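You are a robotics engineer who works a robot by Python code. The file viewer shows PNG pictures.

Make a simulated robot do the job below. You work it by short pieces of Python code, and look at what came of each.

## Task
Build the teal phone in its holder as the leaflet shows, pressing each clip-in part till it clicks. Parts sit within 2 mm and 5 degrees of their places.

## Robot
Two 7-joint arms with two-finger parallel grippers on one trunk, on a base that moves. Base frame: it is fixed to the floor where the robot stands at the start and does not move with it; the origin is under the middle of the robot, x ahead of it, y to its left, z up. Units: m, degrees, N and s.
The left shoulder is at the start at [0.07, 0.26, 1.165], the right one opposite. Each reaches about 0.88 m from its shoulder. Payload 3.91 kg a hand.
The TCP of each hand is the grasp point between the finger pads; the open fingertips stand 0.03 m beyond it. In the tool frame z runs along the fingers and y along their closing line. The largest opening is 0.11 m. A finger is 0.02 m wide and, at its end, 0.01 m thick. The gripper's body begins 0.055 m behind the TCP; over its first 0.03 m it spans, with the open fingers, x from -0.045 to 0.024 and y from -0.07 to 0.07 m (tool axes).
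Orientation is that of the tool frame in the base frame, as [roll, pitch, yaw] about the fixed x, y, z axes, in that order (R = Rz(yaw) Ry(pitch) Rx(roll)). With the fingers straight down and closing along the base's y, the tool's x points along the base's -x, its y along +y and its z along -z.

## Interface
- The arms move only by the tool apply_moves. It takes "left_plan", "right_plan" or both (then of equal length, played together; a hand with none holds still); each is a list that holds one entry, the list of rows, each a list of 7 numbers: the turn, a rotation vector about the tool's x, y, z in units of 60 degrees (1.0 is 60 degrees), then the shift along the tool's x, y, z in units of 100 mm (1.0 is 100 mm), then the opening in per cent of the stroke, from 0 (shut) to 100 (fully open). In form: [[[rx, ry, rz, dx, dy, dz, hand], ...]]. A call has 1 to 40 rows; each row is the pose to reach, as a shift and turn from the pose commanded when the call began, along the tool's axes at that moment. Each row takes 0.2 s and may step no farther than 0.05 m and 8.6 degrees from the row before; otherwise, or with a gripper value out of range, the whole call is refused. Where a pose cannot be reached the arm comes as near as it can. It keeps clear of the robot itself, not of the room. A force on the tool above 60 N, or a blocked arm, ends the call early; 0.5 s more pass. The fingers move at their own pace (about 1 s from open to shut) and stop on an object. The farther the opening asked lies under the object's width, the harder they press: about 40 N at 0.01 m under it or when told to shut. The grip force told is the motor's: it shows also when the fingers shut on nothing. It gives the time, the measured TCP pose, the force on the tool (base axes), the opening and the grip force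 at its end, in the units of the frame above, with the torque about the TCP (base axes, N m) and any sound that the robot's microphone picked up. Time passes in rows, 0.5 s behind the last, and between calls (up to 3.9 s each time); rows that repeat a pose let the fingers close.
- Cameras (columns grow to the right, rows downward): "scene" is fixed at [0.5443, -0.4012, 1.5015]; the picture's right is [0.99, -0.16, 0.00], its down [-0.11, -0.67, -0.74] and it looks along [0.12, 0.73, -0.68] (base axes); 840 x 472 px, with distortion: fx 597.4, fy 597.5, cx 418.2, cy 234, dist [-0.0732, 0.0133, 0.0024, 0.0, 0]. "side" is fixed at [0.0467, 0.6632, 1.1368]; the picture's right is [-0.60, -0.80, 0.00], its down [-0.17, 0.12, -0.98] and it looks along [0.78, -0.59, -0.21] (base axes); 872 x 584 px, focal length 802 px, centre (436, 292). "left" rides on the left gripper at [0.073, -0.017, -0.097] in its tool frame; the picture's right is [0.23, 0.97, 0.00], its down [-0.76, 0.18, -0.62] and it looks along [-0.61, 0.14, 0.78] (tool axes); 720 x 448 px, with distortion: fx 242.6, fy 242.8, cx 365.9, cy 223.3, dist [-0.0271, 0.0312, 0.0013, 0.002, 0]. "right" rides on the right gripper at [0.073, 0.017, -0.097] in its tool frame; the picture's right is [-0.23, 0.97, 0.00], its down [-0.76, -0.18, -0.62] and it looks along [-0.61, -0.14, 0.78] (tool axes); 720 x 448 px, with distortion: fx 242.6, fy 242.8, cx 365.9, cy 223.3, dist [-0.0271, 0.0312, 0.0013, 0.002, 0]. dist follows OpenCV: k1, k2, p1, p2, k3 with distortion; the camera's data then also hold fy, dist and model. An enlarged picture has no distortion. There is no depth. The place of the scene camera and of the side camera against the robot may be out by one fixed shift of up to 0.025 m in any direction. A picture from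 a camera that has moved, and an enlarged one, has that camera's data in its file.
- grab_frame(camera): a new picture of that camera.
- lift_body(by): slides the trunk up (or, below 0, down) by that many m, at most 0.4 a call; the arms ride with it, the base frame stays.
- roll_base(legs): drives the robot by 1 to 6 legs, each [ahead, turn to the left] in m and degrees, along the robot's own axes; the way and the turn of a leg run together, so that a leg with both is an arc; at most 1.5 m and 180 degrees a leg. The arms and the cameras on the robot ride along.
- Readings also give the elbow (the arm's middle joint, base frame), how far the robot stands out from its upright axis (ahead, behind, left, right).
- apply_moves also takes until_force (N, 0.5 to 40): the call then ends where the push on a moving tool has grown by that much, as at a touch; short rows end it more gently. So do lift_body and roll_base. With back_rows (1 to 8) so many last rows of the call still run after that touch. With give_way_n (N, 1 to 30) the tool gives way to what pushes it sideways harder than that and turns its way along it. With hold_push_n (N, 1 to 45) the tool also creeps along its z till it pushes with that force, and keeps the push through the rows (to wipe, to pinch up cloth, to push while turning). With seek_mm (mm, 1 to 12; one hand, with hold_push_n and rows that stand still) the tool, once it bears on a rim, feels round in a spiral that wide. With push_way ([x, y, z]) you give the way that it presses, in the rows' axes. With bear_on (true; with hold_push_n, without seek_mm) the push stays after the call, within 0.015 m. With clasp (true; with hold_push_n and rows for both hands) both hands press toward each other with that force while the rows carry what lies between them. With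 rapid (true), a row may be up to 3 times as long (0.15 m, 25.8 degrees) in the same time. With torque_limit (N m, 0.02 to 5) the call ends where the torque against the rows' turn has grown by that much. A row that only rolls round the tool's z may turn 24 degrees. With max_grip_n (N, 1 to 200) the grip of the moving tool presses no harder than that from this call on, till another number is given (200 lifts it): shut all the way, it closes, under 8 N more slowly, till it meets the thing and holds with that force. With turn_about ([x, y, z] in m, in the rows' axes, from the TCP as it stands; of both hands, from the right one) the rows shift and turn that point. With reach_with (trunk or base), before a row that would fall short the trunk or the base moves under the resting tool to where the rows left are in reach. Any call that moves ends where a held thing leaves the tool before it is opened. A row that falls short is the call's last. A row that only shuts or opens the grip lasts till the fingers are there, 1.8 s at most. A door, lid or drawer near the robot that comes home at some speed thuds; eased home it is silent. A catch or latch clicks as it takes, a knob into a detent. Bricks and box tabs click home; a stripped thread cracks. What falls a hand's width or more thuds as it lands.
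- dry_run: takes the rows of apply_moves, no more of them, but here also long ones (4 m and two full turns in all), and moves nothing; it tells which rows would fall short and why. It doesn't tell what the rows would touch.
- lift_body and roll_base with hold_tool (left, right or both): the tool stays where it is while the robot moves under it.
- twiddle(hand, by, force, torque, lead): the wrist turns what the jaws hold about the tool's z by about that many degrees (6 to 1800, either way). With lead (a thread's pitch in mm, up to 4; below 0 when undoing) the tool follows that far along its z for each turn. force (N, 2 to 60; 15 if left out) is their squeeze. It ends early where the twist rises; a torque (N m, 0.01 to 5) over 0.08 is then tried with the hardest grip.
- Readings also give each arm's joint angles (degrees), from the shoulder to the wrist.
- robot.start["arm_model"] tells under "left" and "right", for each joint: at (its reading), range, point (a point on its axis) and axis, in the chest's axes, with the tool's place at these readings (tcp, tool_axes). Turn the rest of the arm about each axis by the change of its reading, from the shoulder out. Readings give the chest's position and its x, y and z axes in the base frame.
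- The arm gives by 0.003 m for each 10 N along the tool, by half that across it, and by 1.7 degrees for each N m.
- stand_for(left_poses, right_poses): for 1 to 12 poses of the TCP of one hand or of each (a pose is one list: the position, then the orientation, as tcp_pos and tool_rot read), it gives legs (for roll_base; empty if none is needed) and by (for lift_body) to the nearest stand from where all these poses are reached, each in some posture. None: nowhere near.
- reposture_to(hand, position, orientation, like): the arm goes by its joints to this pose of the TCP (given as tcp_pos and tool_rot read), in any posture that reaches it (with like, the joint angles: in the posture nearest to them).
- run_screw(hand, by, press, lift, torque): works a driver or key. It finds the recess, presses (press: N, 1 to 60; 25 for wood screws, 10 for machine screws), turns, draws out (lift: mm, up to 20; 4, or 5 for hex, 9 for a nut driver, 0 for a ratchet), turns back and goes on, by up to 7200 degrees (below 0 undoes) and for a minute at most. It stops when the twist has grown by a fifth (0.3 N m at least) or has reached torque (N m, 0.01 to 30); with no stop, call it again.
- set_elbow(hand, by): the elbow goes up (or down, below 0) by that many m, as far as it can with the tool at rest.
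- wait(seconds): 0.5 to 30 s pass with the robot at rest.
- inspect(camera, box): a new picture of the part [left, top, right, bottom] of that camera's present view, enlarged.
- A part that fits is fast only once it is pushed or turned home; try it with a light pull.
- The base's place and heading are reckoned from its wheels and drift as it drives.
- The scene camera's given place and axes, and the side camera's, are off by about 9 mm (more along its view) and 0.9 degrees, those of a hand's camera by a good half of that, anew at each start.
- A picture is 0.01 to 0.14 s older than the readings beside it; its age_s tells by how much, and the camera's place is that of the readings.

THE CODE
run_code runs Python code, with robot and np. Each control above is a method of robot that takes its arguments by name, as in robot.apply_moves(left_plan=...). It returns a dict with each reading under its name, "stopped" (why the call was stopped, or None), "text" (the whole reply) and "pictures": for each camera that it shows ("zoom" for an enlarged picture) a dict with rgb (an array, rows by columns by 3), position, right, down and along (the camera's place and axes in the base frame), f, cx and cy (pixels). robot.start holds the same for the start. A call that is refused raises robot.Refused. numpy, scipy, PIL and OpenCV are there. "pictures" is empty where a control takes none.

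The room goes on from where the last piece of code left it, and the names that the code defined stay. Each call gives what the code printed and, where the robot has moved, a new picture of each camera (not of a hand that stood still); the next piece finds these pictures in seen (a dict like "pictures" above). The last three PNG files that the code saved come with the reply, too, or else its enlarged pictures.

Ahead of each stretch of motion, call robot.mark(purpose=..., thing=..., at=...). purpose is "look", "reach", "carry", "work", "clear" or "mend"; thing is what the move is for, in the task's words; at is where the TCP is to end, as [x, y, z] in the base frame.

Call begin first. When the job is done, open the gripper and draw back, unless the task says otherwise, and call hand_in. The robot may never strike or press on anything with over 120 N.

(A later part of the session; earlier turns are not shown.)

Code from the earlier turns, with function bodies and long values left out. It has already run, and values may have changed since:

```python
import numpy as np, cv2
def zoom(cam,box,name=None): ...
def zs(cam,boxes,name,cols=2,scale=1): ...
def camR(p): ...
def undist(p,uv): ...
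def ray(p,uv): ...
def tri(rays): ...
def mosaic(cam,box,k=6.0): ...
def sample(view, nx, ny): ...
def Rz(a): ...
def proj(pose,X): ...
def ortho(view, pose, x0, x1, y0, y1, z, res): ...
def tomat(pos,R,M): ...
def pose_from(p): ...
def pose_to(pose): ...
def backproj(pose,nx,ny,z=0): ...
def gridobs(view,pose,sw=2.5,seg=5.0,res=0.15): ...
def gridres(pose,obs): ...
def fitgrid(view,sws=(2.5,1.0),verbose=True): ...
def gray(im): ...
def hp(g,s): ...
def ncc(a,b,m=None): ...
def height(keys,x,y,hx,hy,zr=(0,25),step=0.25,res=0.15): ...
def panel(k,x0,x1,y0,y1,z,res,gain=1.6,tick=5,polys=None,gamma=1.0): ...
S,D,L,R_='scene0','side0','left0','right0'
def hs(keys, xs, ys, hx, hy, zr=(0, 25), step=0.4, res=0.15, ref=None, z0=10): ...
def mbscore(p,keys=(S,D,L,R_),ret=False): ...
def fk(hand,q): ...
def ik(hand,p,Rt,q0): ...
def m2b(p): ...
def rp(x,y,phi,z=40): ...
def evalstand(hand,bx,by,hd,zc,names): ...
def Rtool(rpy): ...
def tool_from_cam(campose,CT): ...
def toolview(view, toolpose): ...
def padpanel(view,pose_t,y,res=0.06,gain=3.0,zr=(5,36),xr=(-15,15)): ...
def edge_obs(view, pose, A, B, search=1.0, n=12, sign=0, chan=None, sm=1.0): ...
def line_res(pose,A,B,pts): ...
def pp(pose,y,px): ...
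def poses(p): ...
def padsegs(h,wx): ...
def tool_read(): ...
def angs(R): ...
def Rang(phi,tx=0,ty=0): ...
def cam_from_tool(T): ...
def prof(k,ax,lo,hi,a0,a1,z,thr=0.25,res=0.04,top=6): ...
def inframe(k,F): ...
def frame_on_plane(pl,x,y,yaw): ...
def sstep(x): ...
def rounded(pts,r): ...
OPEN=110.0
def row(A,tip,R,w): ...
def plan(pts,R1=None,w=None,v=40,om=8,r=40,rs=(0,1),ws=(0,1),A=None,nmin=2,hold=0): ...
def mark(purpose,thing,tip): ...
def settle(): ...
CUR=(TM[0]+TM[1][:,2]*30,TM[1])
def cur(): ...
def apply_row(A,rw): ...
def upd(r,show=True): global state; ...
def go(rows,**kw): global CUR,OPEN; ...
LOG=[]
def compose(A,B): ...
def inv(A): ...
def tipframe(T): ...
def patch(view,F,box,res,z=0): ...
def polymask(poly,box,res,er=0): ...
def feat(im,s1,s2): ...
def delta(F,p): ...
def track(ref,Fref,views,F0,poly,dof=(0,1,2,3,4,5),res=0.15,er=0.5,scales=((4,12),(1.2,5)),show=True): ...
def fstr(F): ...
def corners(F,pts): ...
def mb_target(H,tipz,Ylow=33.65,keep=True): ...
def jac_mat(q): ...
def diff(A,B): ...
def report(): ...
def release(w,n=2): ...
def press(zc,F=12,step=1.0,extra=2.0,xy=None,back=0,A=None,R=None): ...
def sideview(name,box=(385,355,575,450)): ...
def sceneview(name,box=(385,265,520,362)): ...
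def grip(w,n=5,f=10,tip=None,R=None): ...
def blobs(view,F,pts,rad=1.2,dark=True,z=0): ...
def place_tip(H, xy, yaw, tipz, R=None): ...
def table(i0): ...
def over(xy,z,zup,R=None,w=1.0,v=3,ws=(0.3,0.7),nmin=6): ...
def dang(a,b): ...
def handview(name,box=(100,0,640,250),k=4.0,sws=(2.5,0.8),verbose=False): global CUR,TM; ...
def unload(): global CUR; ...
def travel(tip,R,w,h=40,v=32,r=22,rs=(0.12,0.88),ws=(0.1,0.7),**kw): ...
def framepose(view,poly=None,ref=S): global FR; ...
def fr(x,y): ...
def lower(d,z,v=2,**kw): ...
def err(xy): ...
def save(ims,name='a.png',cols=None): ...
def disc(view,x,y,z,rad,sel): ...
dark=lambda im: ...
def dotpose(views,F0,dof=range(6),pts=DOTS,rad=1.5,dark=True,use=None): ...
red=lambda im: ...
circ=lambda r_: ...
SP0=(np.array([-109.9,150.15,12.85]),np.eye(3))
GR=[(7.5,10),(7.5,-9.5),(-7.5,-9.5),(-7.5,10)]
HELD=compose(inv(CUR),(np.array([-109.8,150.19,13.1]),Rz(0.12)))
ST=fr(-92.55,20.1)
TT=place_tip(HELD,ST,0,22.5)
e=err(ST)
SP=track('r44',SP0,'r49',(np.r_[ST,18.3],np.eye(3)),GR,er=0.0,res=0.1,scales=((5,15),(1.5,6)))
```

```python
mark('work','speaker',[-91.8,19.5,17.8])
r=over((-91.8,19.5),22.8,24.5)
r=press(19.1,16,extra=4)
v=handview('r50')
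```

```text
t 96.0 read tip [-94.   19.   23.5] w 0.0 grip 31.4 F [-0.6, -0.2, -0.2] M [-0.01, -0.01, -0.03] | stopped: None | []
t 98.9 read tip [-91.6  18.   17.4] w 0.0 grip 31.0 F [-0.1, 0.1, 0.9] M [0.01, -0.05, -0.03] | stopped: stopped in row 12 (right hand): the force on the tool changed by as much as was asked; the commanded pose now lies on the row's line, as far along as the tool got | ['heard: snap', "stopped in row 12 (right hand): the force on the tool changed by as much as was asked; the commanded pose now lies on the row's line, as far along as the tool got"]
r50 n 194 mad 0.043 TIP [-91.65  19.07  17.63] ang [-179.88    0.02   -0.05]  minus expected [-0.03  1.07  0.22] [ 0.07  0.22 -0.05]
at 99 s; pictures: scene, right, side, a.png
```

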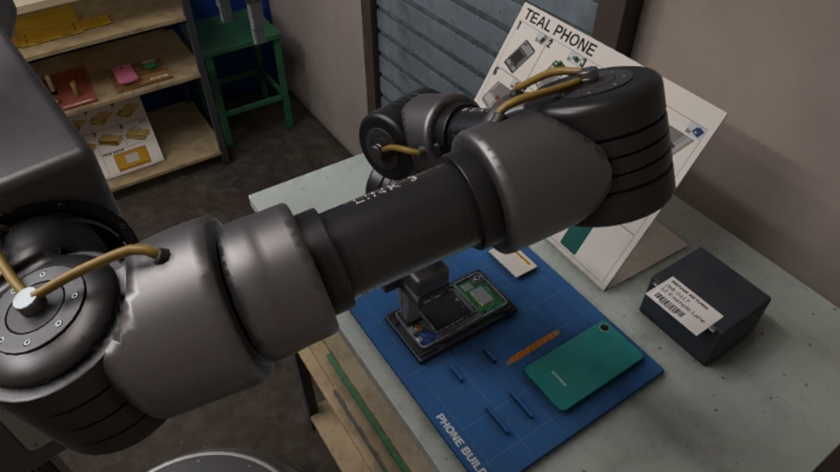

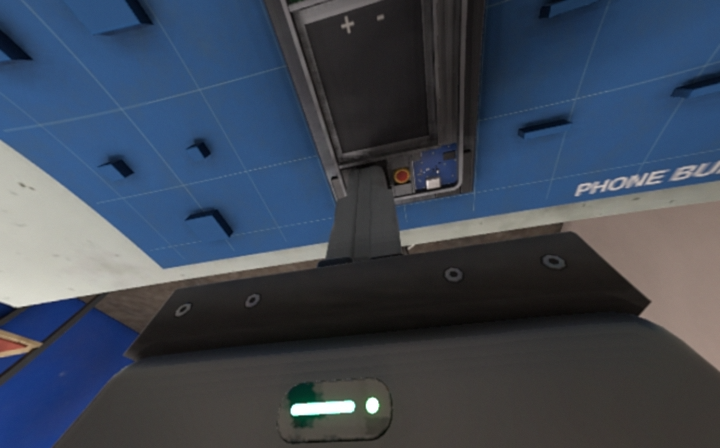

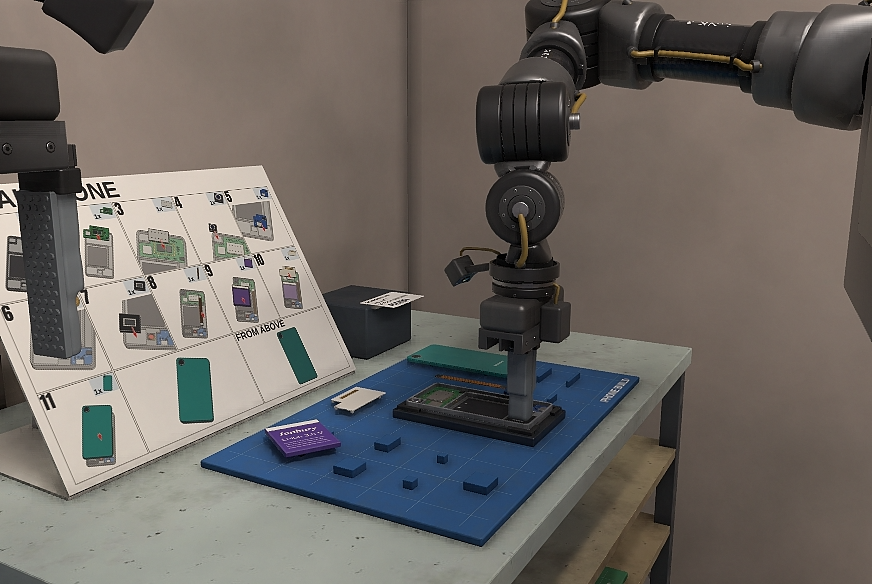

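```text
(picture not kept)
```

```python
unload()
CB0=(np.array([27.85,-104.7,1.2]),Rz(0.9))
for nm,args in dict(xp=(0,45,51,-2.5,2.5,0),xm=(0,-51,-45,-2.5,2.5,0),ypF=(1,2,6,41,46,0),ymF=(1,-6,-2,41,46,0),ypN=(1,2,6,-46,-41,0),ymN=(1,-6,-2,-46,-41,0)).items():
    print(nm,' | '.join(k+': '+prof(inframe(k,CB0),*args,top=2) for k in ('r2','r19','r1',S,D)))
mark('reach','flat cable',[27.85,-104.7,0])
r=travel([27.85,-104.7,7],Rang(-180+0.9),15,h=42,max_grip_n=200); upd(robot.wait(seconds=0.5),False)
v=handview('r51')
CBOUT=[(48,4),(48,-4),(-48,-4),(-48,4)]
save([np.rot90(panel(inframe('r51',CB0),-52,52,-16,16,0,0.08,gain=2.0,tick=2,polys=[CBOUT],gamma=0.8)),zoom('side',[430,355,520,400])['rgb'][80:500]],cols=1)
```

```text
xp r2: 48.12- | r19:  | r1: 48.04- 48.68+ | scene0: 48.08- | side0: 48.16+
xm r2: -47.92+ -47.56- | r19: -47.96+ | r1: -47.96+ -47.44- | scene0: -48.00+ -47.52- | side0: -48.80+ -47.80-
ypF r2: 4.24- 4.64- | r19: 3.96+ 4.28- | r1: 4.16- 4.76+ | scene0: 4.28- | side0: 5.12- 5.72-
ymF r2: -4.12+ | r19: -4.08+ | r1: -4.20+ | scene0: -5.24- -4.08+ | side0: -4.44-
ypN r2: 3.76+ 4.12- | r19: 3.76+ 4.16- | r1: 3.48+ 4.08- | scene0: 4.16- 4.56+ | side0: 5.00- 5.72-
ymN r2: -4.20+ | r19: -4.20+ | r1: -4.32+ | scene0: -5.28- -4.16+ | side0: -4.48-
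rows 11
t 101.2 read tip [  27.5 -104.5    7.7] w 0.0143 grip 0.0 F [0.4, -0.2, -0.1] M [-0.03, 0.01, 0.0] | stopped: None | []
r51 n 110 mad 0.016 TIP [  27.58 -104.35    7.37] ang [-179.14   -0.03    0.06]  minus expected [-0.27  0.35  0.37] [-0.04 -0.03  0.06]
at 102 s; pictures: scene, right, side, a.png
```

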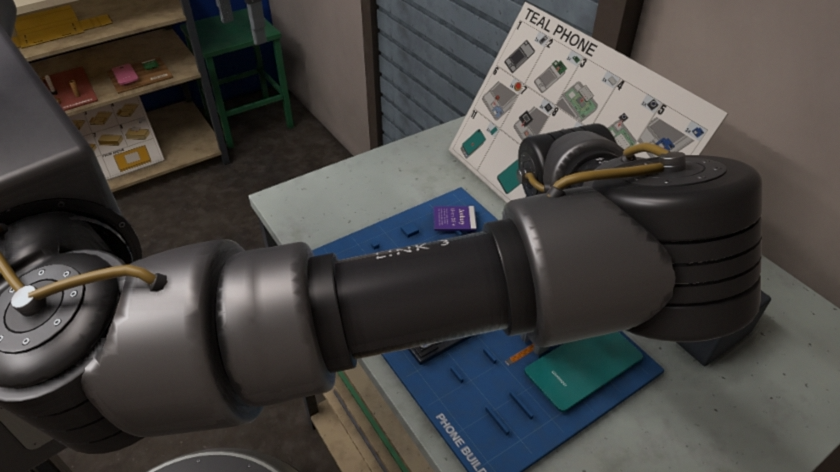

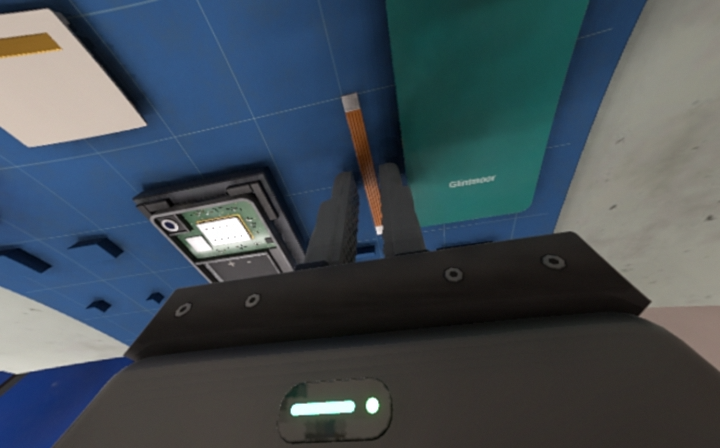

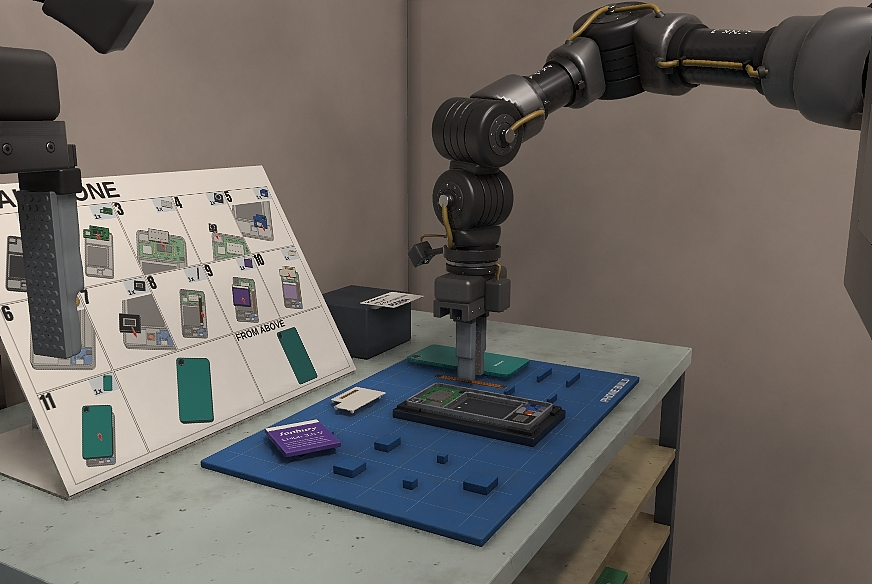

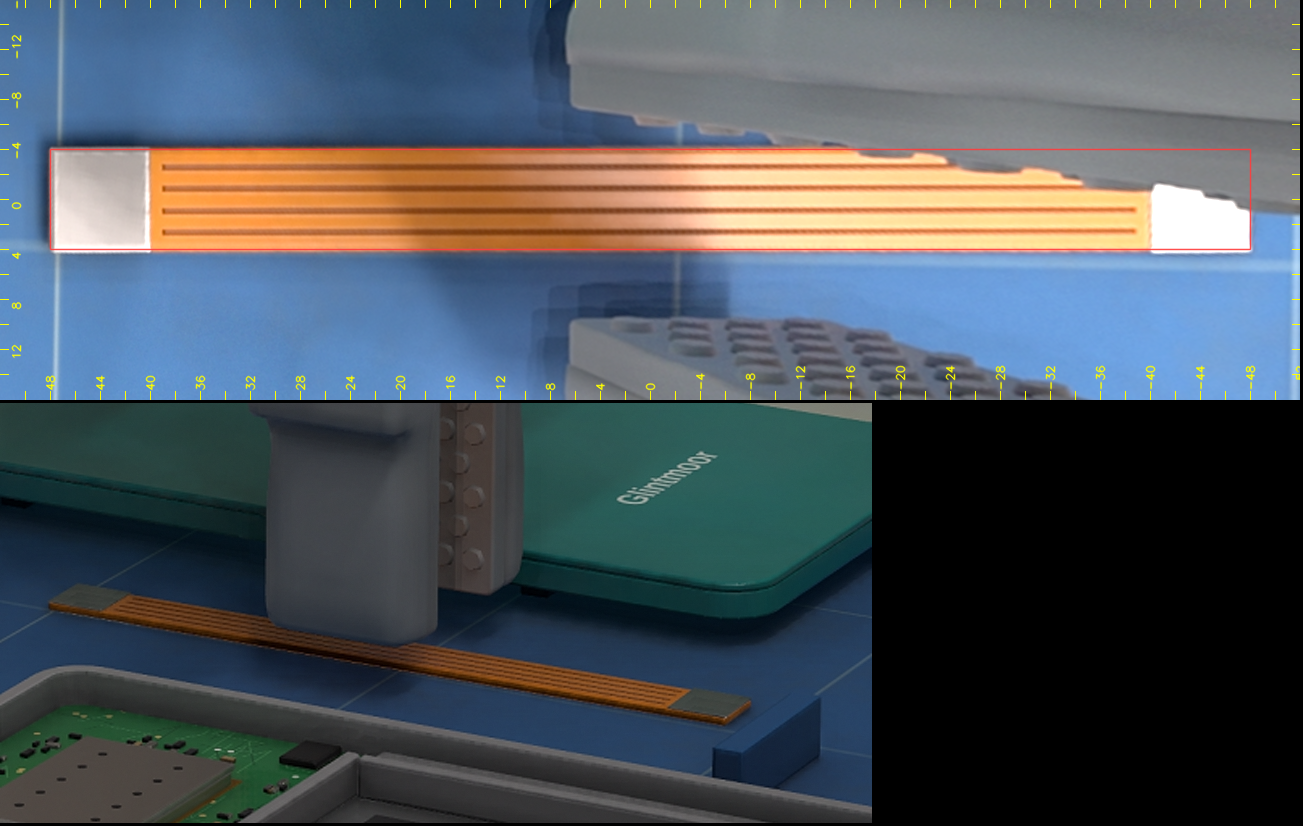

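```python
A=cur(); tgt=np.array([27.75,-104.55,0])
zs_=[5.2,3.2,1.8,0.9,0.2,-0.4,-1.0,-1.6,-2.2]
rows=[row(A,[A[0][0]+(tgt[0]-A[0][0])*min(1,(i+1)/2),A[0][1]+(tgt[1]-A[0][1])*min(1,(i+1)/2),z],A[1],OPEN) for i,z in enumerate(zs_)]
mark('reach','flat cable',[27.85,-104.7,0])
r=go(rows,until_force=2.5); r=upd(robot.wait(seconds=0.6))
v=handview('r52')
```

```text
t 103.9 read tip [  28.1 -105.3   -0.3] w 0.0143 grip 0.1 F [0.7, -0.7, 0.8] M [-0.01, 0.03, 0.01] | stopped: stopped in row 8 (right hand): the force on the tool changed by as much as was asked; the commanded pose now lies on the row's line, as far along as the tool got | ["stopped in row 8 (right hand): the force on the tool changed by as much as was asked; the commanded pose now lies on the row's line, as far along as the tool got"]
t 104.5 read tip [  28.5 -103.8    0.7] w 0.0142 grip 0.1 F [0.1, -0.5, 0.8] M [-0.02, -0.02, 0.01] | stopped: None | ['right_mean force: [-0.31, -0.39, 0.68]']
r52 n 101 mad 0.015 TIP [  28.45 -104.17   -0.09] ang [-179.15   -0.02    0.07]  minus expected [0.33 1.09 0.19] [-0.09 -0.02  0.17]
at 104 s; pictures: scene, right, side, a.png
```

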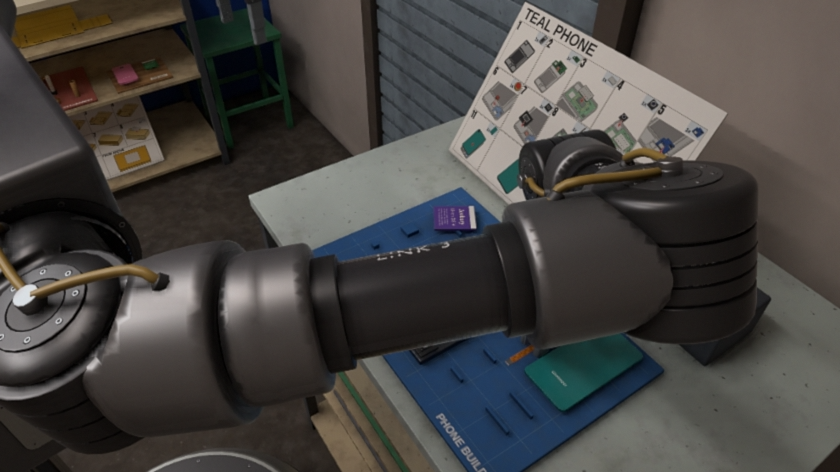

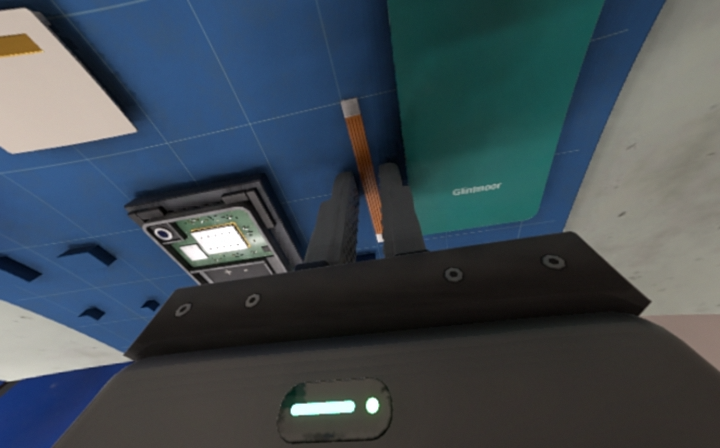

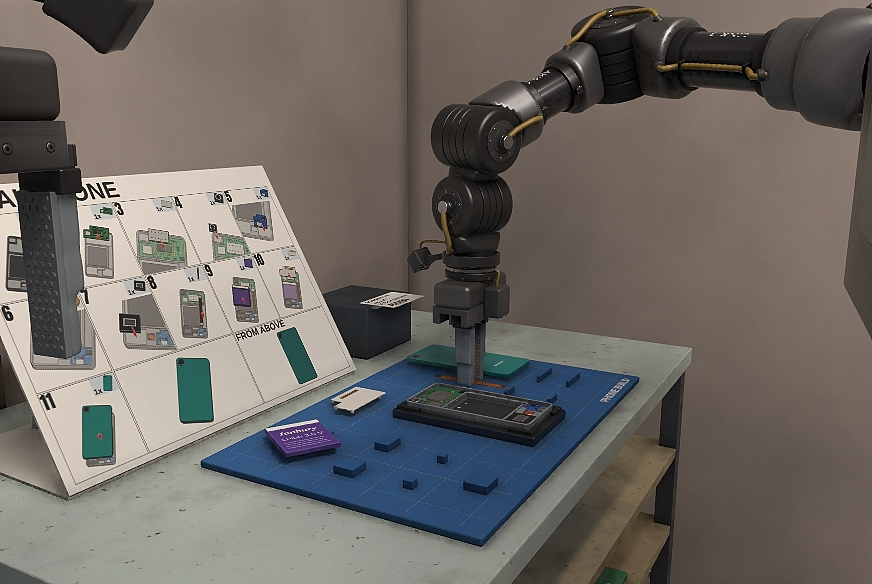

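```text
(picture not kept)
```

```python
A=cur()
r=go([row(A,A[0],A[1],0)]*3,max_grip_n=5)
v=handview('r53')
CBM=[(49.5,5.5),(49.5,-5.5),(12,-5.5),(12,-1.5),(-10,-1.5),(-10,3),(12,3),(12,5.5)]
CB=track('r52',CB0,'r53',CB0,CBM,dof=(0,1,5),er=0,res=0.1,scales=((5,15),(1.5,6)))
save([np.rot90(panel(inframe('r53',CB),-52,52,-16,16,0,0.08,gain=2.0,tick=2,polys=[CBOUT],gamma=0.8)),zoom('side',[430,355,520,400])['rgb'][80:500]],cols=1)
```

```text
t 105.6 read tip [  28.3 -104.2    0.7] w 0.0082 grip 5.1 F [1.0, 0.0, 0.7] M [-0.04, -0.01, 0.02] | stopped: None | ['right_mean force: [-0.04, -0.12, 0.28]']
r53 n 102 mad 0.015 TIP [  28.21 -104.58   -0.1 ] ang [-179.15    0.      0.1 ]  minus expected [-0.24 -0.41 -0.01] [-0.    0.02  0.03]
track d [-0.46  0.24  0.    0.    0.   -0.19] ncc 0.91 -> pos [  27.38 -104.47    1.2 ] roll/pitch/yaw [0.   0.   0.71]
at 106 s; pictures: scene, right, side, a.png
```

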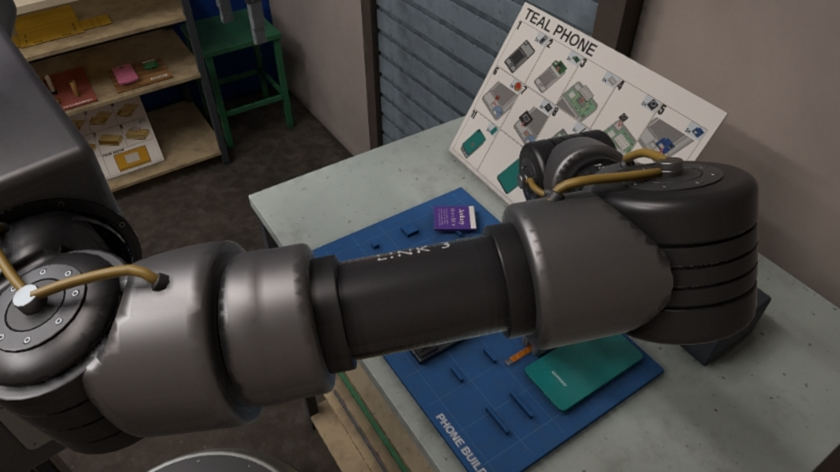

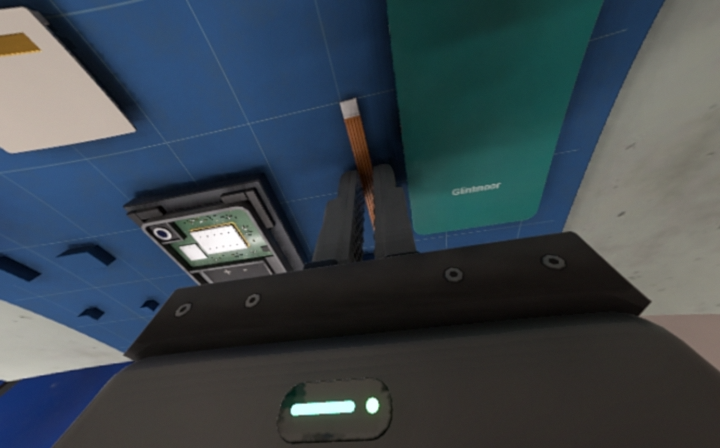

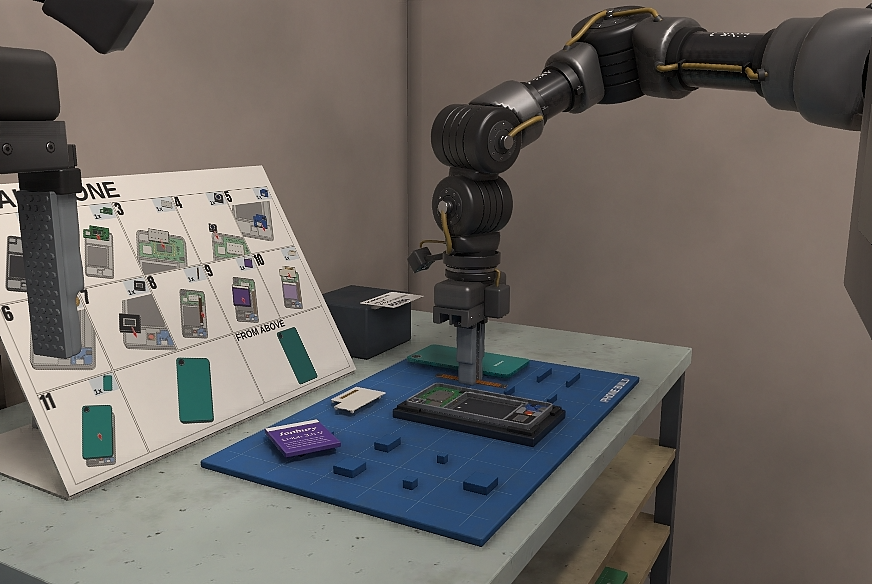

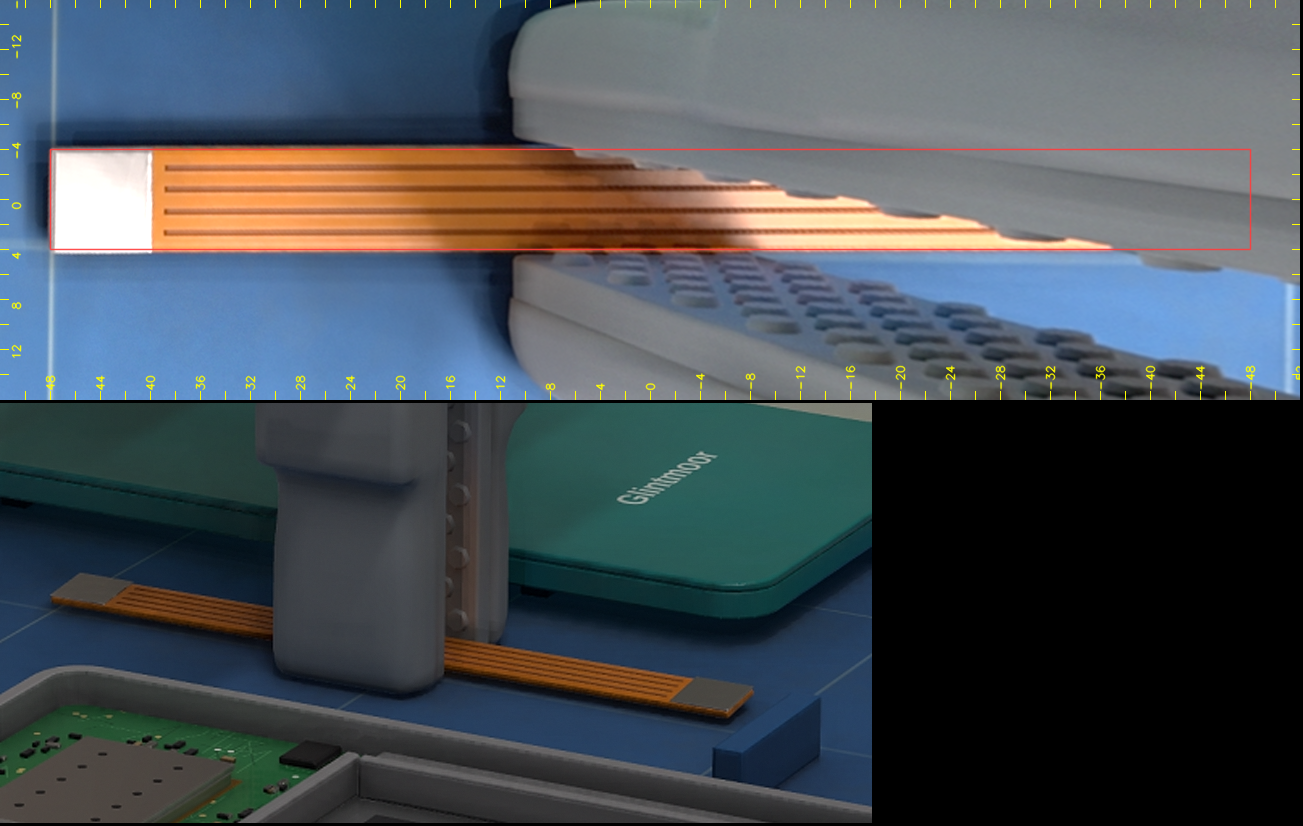

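```python
HELD=compose(inv(CUR),(np.array([27.75,-104.6,2.3]),Rz(0.85)))
CT_=np.array([-42.4,-28.95])
TT=place_tip(HELD,CT_,0.05,23); print(TT[0],angs(TT[1]))
mark('carry','flat cable',[TT[0][0],TT[0][1],19])
r=travel(TT[0],TT[1],None,h=36,v=22); upd(robot.wait(seconds=0.5),False)
v=handview('r54'); e=err(CT_); sideview('s54',(430,360,575,435))
F=compose(CUR,HELD)
save([np.rot90(panel(inframe(k,F),-52,52,-14,14,0,0.08,gain=2.0,tick=2,polys=[CBOUT],gamma=0.8)) for k in ('r54','s54')],cols=1)
```

```text
[-41.93589023 -28.93560546  23.        ] [-179.95178081    0.00155565    0.10431772]
rows 11
t 108.1 read tip [-41.9 -30.4  22.8] w 0.0082 grip 5.3 F [0.6, -0.4, -0.2] M [0.04, -0.01, 0.0] | stopped: None | []
r54 n 252 mad 0.026 TIP [-41.91 -29.74  23.16] ang [-179.66    0.05    0.04]  minus expected [ 0.02 -0.8   0.16] [ 0.29  0.04 -0.06]
part pos [-42.38 -29.76  25.56] roll/pitch/yaw [ 0.04 -0.06  0.34] error [ 0.02 -0.81]
at 109 s; pictures: scene, right, side, a.png
```

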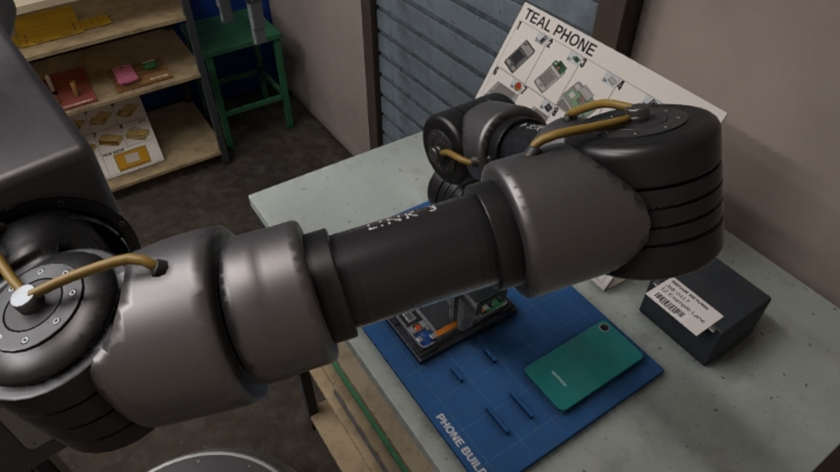

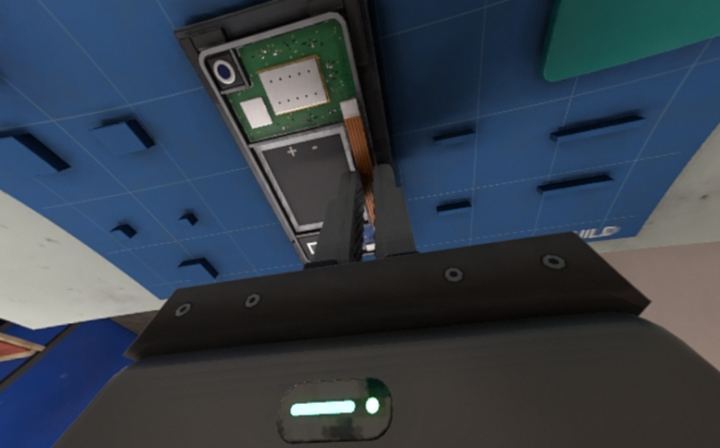

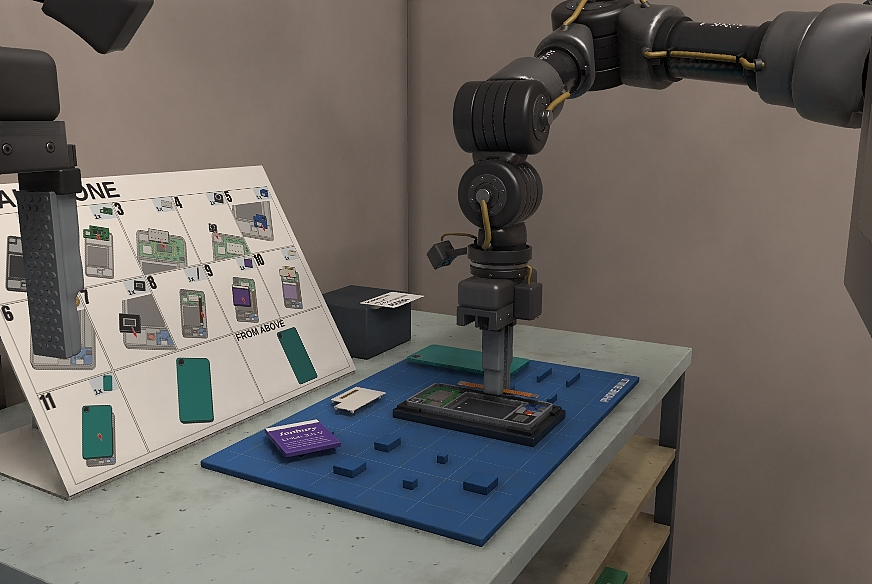

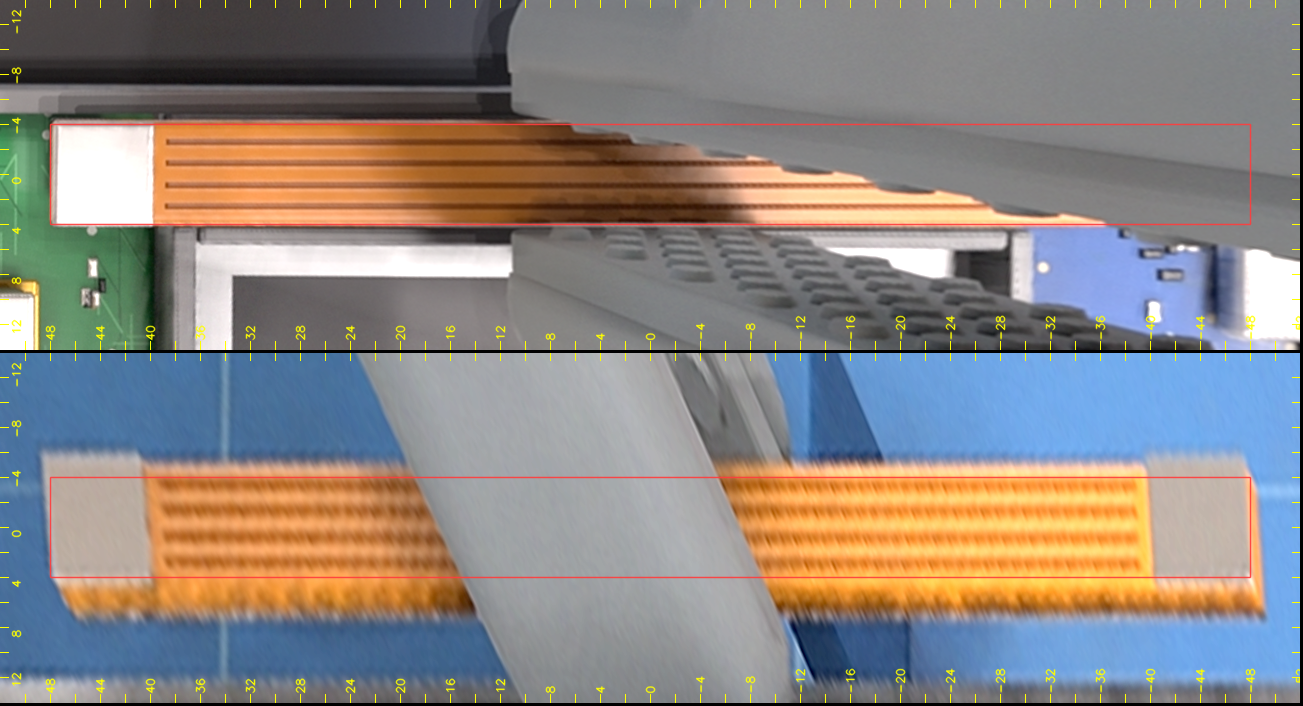

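```python
CT_=np.array([-42.4,-28.88])
c=cur()[0]; tgt=np.array([c[0]-0.1,c[1]+0.5,19.1]); mid=tgt.copy(); mid[2]=21.5
r=go(plan([mid,tgt],Rz(-0.25)@CUR[1],v=2,r=1,nmin=3,rs=(0,0.6))); upd(robot.wait(seconds=0.5),False)
v=handview('r55'); e=err(CT_)
```

```text
t 109.7 read tip [-41.9 -28.4  18.6] w 0.0082 grip 5.1 F [0.2, -0.4, 0.1] M [-0.02, 0.03, -0.01] | stopped: None | []
r55 n 232 mad 0.024 TIP [-42.08 -28.11  18.23] ang [179.84   0.03   0.06]  minus expected [-0.07  1.12 -0.87] [-0.25 -0.02  0.02]
part pos [-42.55 -28.13  20.63] roll/pitch/yaw [ 0.03 -0.04 -0.16] error [-0.15  0.75]
at 110 s; pictures: scene, right, side, a.png
```

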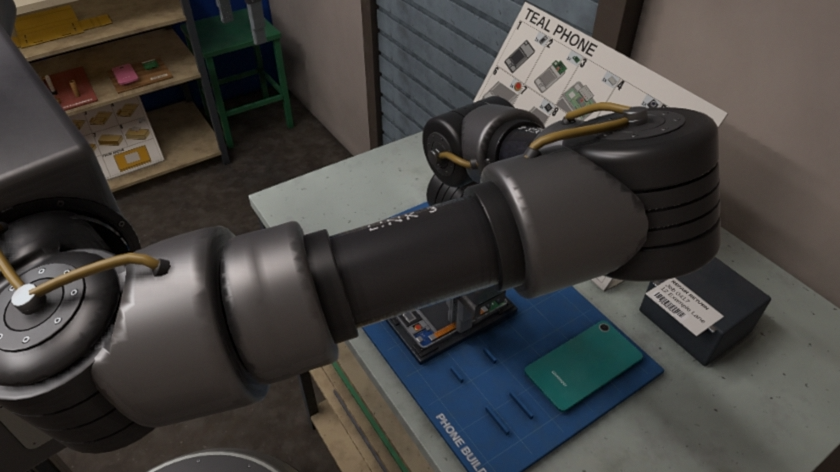

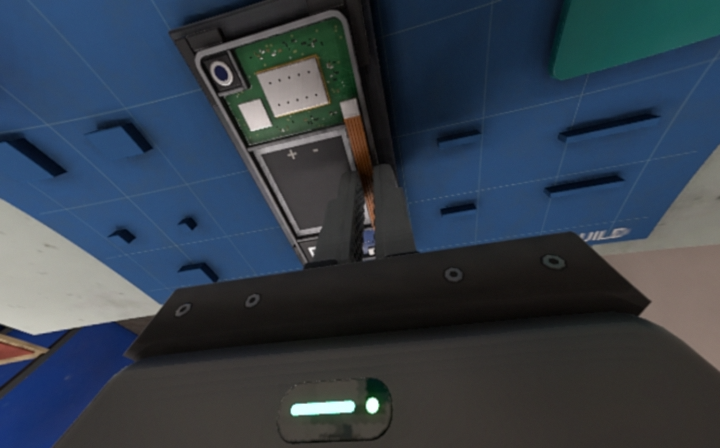

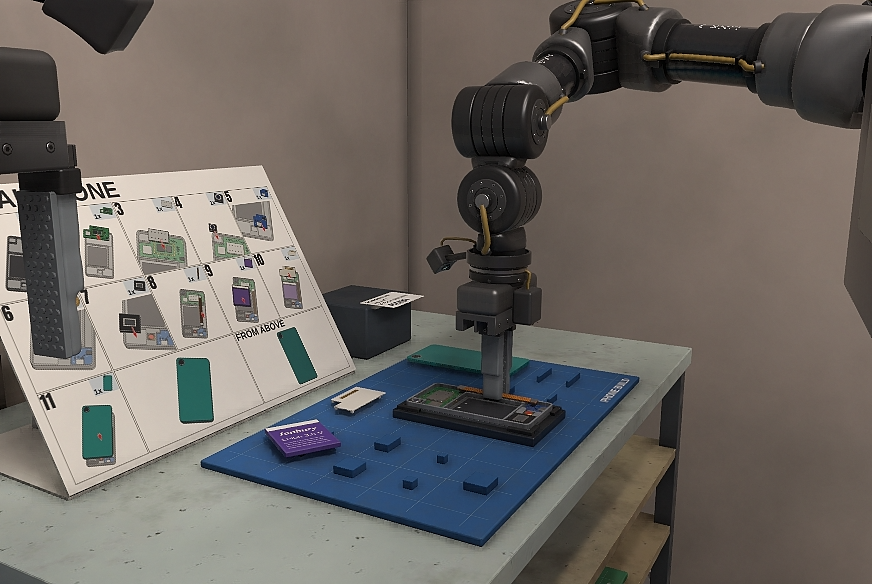

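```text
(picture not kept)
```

```python
r=go(plan([cur()[0]+[0.0,-0.45,0.25]],v=2,nmin=2)); upd(robot.wait(seconds=0.5),False)
v=handview('r56'); e=err(CT_)
```

```text
t 110.7 read tip [-41.9 -28.3  18.6] w 0.0082 grip 5.2 F [0.4, -0.4, 0.2] M [-0.04, 0.0, -0.02] | stopped: None | []
r56 n 233 mad 0.023 TIP [-42.09 -28.1   18.23] ang [179.84   0.03   0.06]  minus expected [-0.01  0.47 -0.25] [0. 0. 0.]
part pos [-42.55 -28.11  20.63] roll/pitch/yaw [ 0.03 -0.04 -0.16] error [-0.15  0.77]
at 111 s; pictures: scene, side, a.png
```

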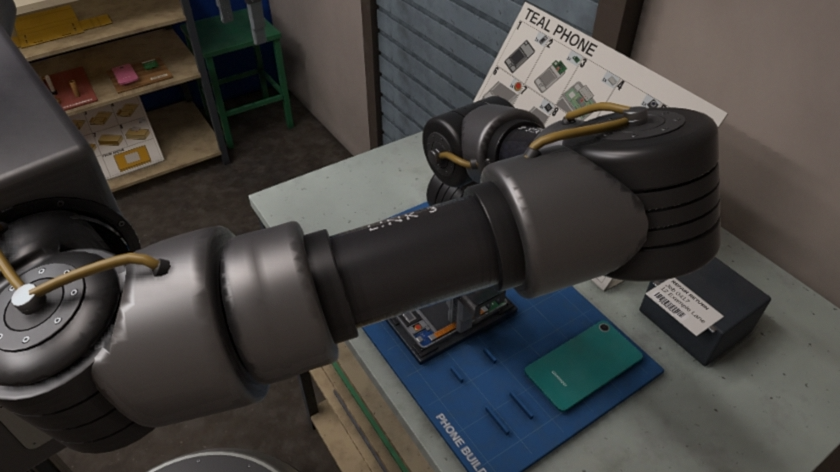

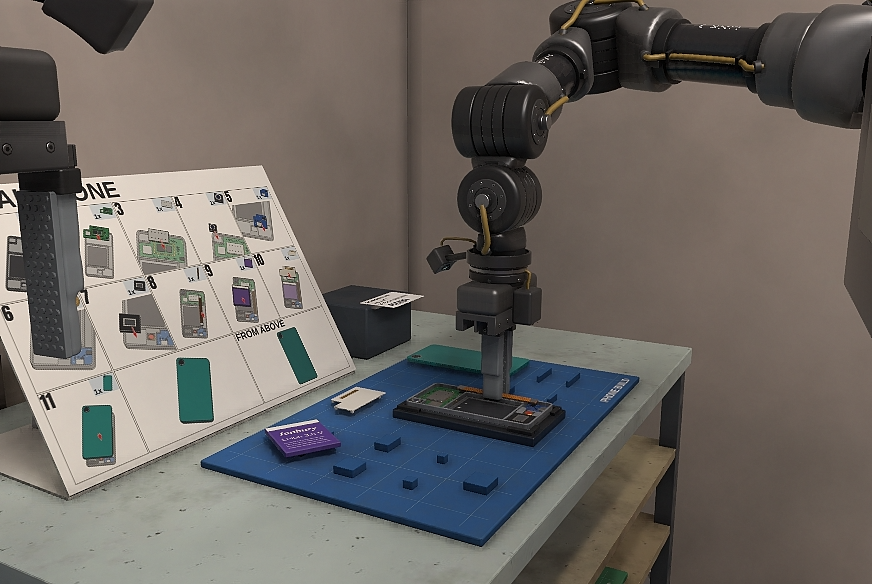

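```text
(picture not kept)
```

```python
r=go(plan([cur()[0]+[0.0,-0.35,0.1]],v=2,nmin=2)); upd(robot.wait(seconds=0.5),False)
v=handview('r57'); e=err(CT_)
```

```text
t 111.7 read tip [-43.8 -29.4  17.8] w 0.0082 grip 4.3 F [0.0, -0.2, 1.3] M [-0.01, -0.02, 0.02] | stopped: None | []
r57 n 234 mad 0.025 TIP [-42.56 -28.8   18.24] ang [179.83   0.05   0.07]  minus expected [-0.47 -0.35 -0.09] [-0.01  0.02  0.01]
part pos [-43.03 -28.81  20.65] roll/pitch/yaw [ 0.05 -0.03 -0.16] error [-0.63  0.07]
at 112 s; pictures: scene, side, a.png
```

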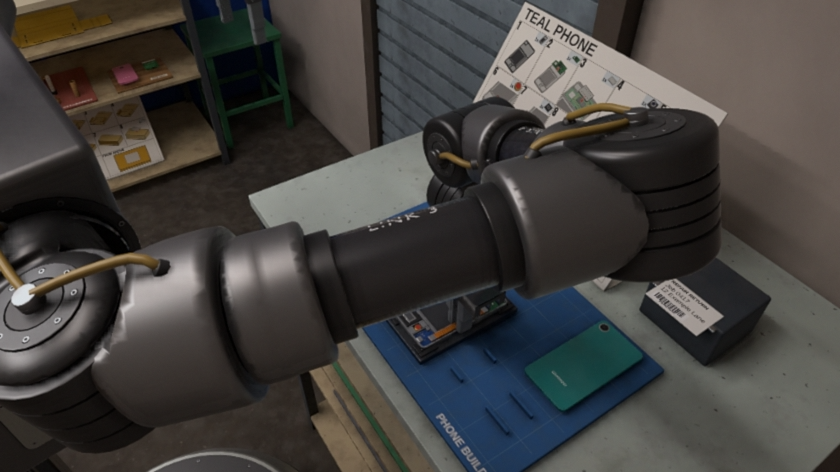

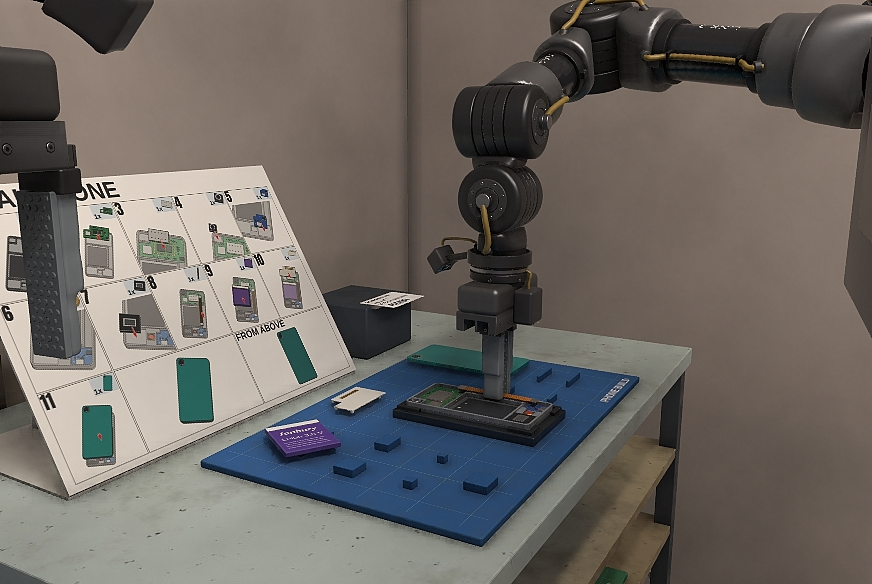

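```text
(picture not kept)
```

```python
r=upd(robot.wait(seconds=1.0))
for nm,args in dict(top=(0,34,40,-20,10,18.4),leftw=(1,32,38,-5,15,18.4),leftw2=(1,32,38,-60,-40,18.4),rightw=(1,-38,-32,10,28,18.4),bw3=(1,-27,-20,-28,-12,17.2)).items():
    print(nm,' | '.join(k+': '+prof(k,*args,top=3) for k in ('r54','r55','r57')))
FRa=track('r54',FR,'r57',FR,[(38,37),(38,-20),(-20,-20),(-20,0),(-70,10),(-70,37)],dof=(0,1,5),res=0.25,er=0,scales=((1.2,5),))
```

```text
t 113.2 read tip [-43.7 -29.5  17.8] w 0.0082 grip 4.1 F [-0.2, 0.2, -0.1] M [0.01, 0.04, 0.0] | stopped: None | ['right_mean force: [-0.05, 0.04, 0.42]']
top r54: 36.36+ 38.36- | r55: 36.04+ 36.36+ 38.36- | r57: 36.36+ 38.36-
leftw r54: 34.20+ 36.24- | r55: 34.20+ 36.24- | r57: 34.20+ 36.24-
leftw2 r54: 34.28+ 36.24- | r55: 34.28+ 36.24- | r57: 34.28+ 36.24-
rightw r54: -36.28+ -35.72+ -33.72- | r55: -36.24+ -35.72+ -33.72- | r57: -36.28+ -35.72+ -33.72-
bw3 r54: -25.60+ -24.20- -22.52+ | r55: -26.60+ -24.88+ -22.52+ | r57: -25.56+ -24.24- -22.48+
track d [-0.   -0.05  0.    0.    0.    0.01] ncc 1.00 -> pos [ 0.29  0.11 18.5 ] roll/pitch/yaw [0.   0.   0.06]
at 113 s; pictures: scene, side
```

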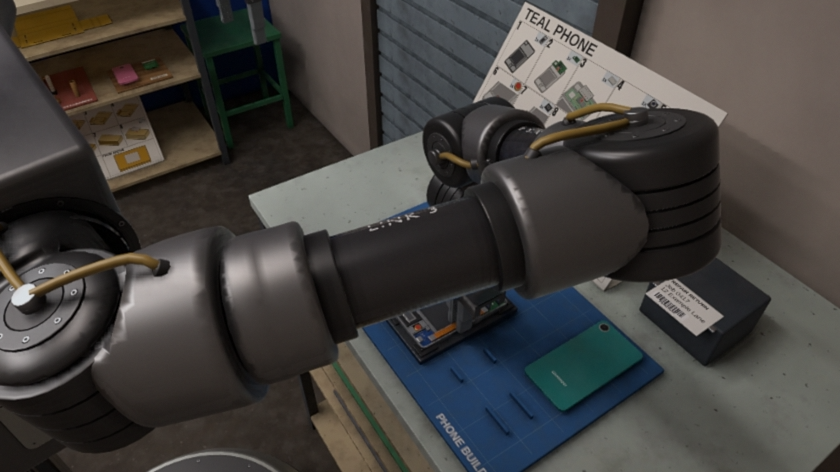

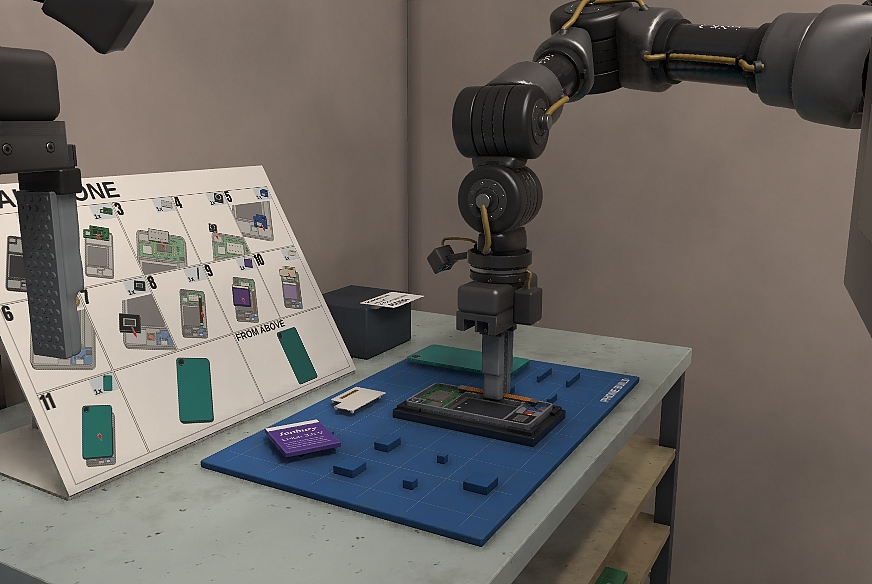

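```python
mark('clear','flat cable',cur()[0])
r=release(14.5)
v=handview('r58'); sideview('s58',(430,360,575,435)); sceneview('c58',(385,290,520,362))
F=(np.array([-42.9,-28.9,17.0]),np.eye(3))
save([np.rot90(panel(inframe(k,F),-54,54,-12,12,0,0.08,gain=2.0,tick=2,polys=[CBOUT],gamma=0.8)) for k in ('r58','s58','c58')],cols=1)
```

```text
t 114.0 read tip [-43.3 -29.6  17.9] w 0.0142 grip 0.0 F [-0.7, -0.8, -1.4] M [0.0, 0.05, 0.03] | stopped: None | ['right_mean force: [0.12, -0.02, 0.16]']
r58 n 232 mad 0.024 TIP [-42.11 -28.91  18.35] ang [179.83   0.04   0.08]  minus expected [ 0.45 -0.11  0.11] [-0.01 -0.01  0.01]
at 114 s; pictures: scene, right, side, a.png
```

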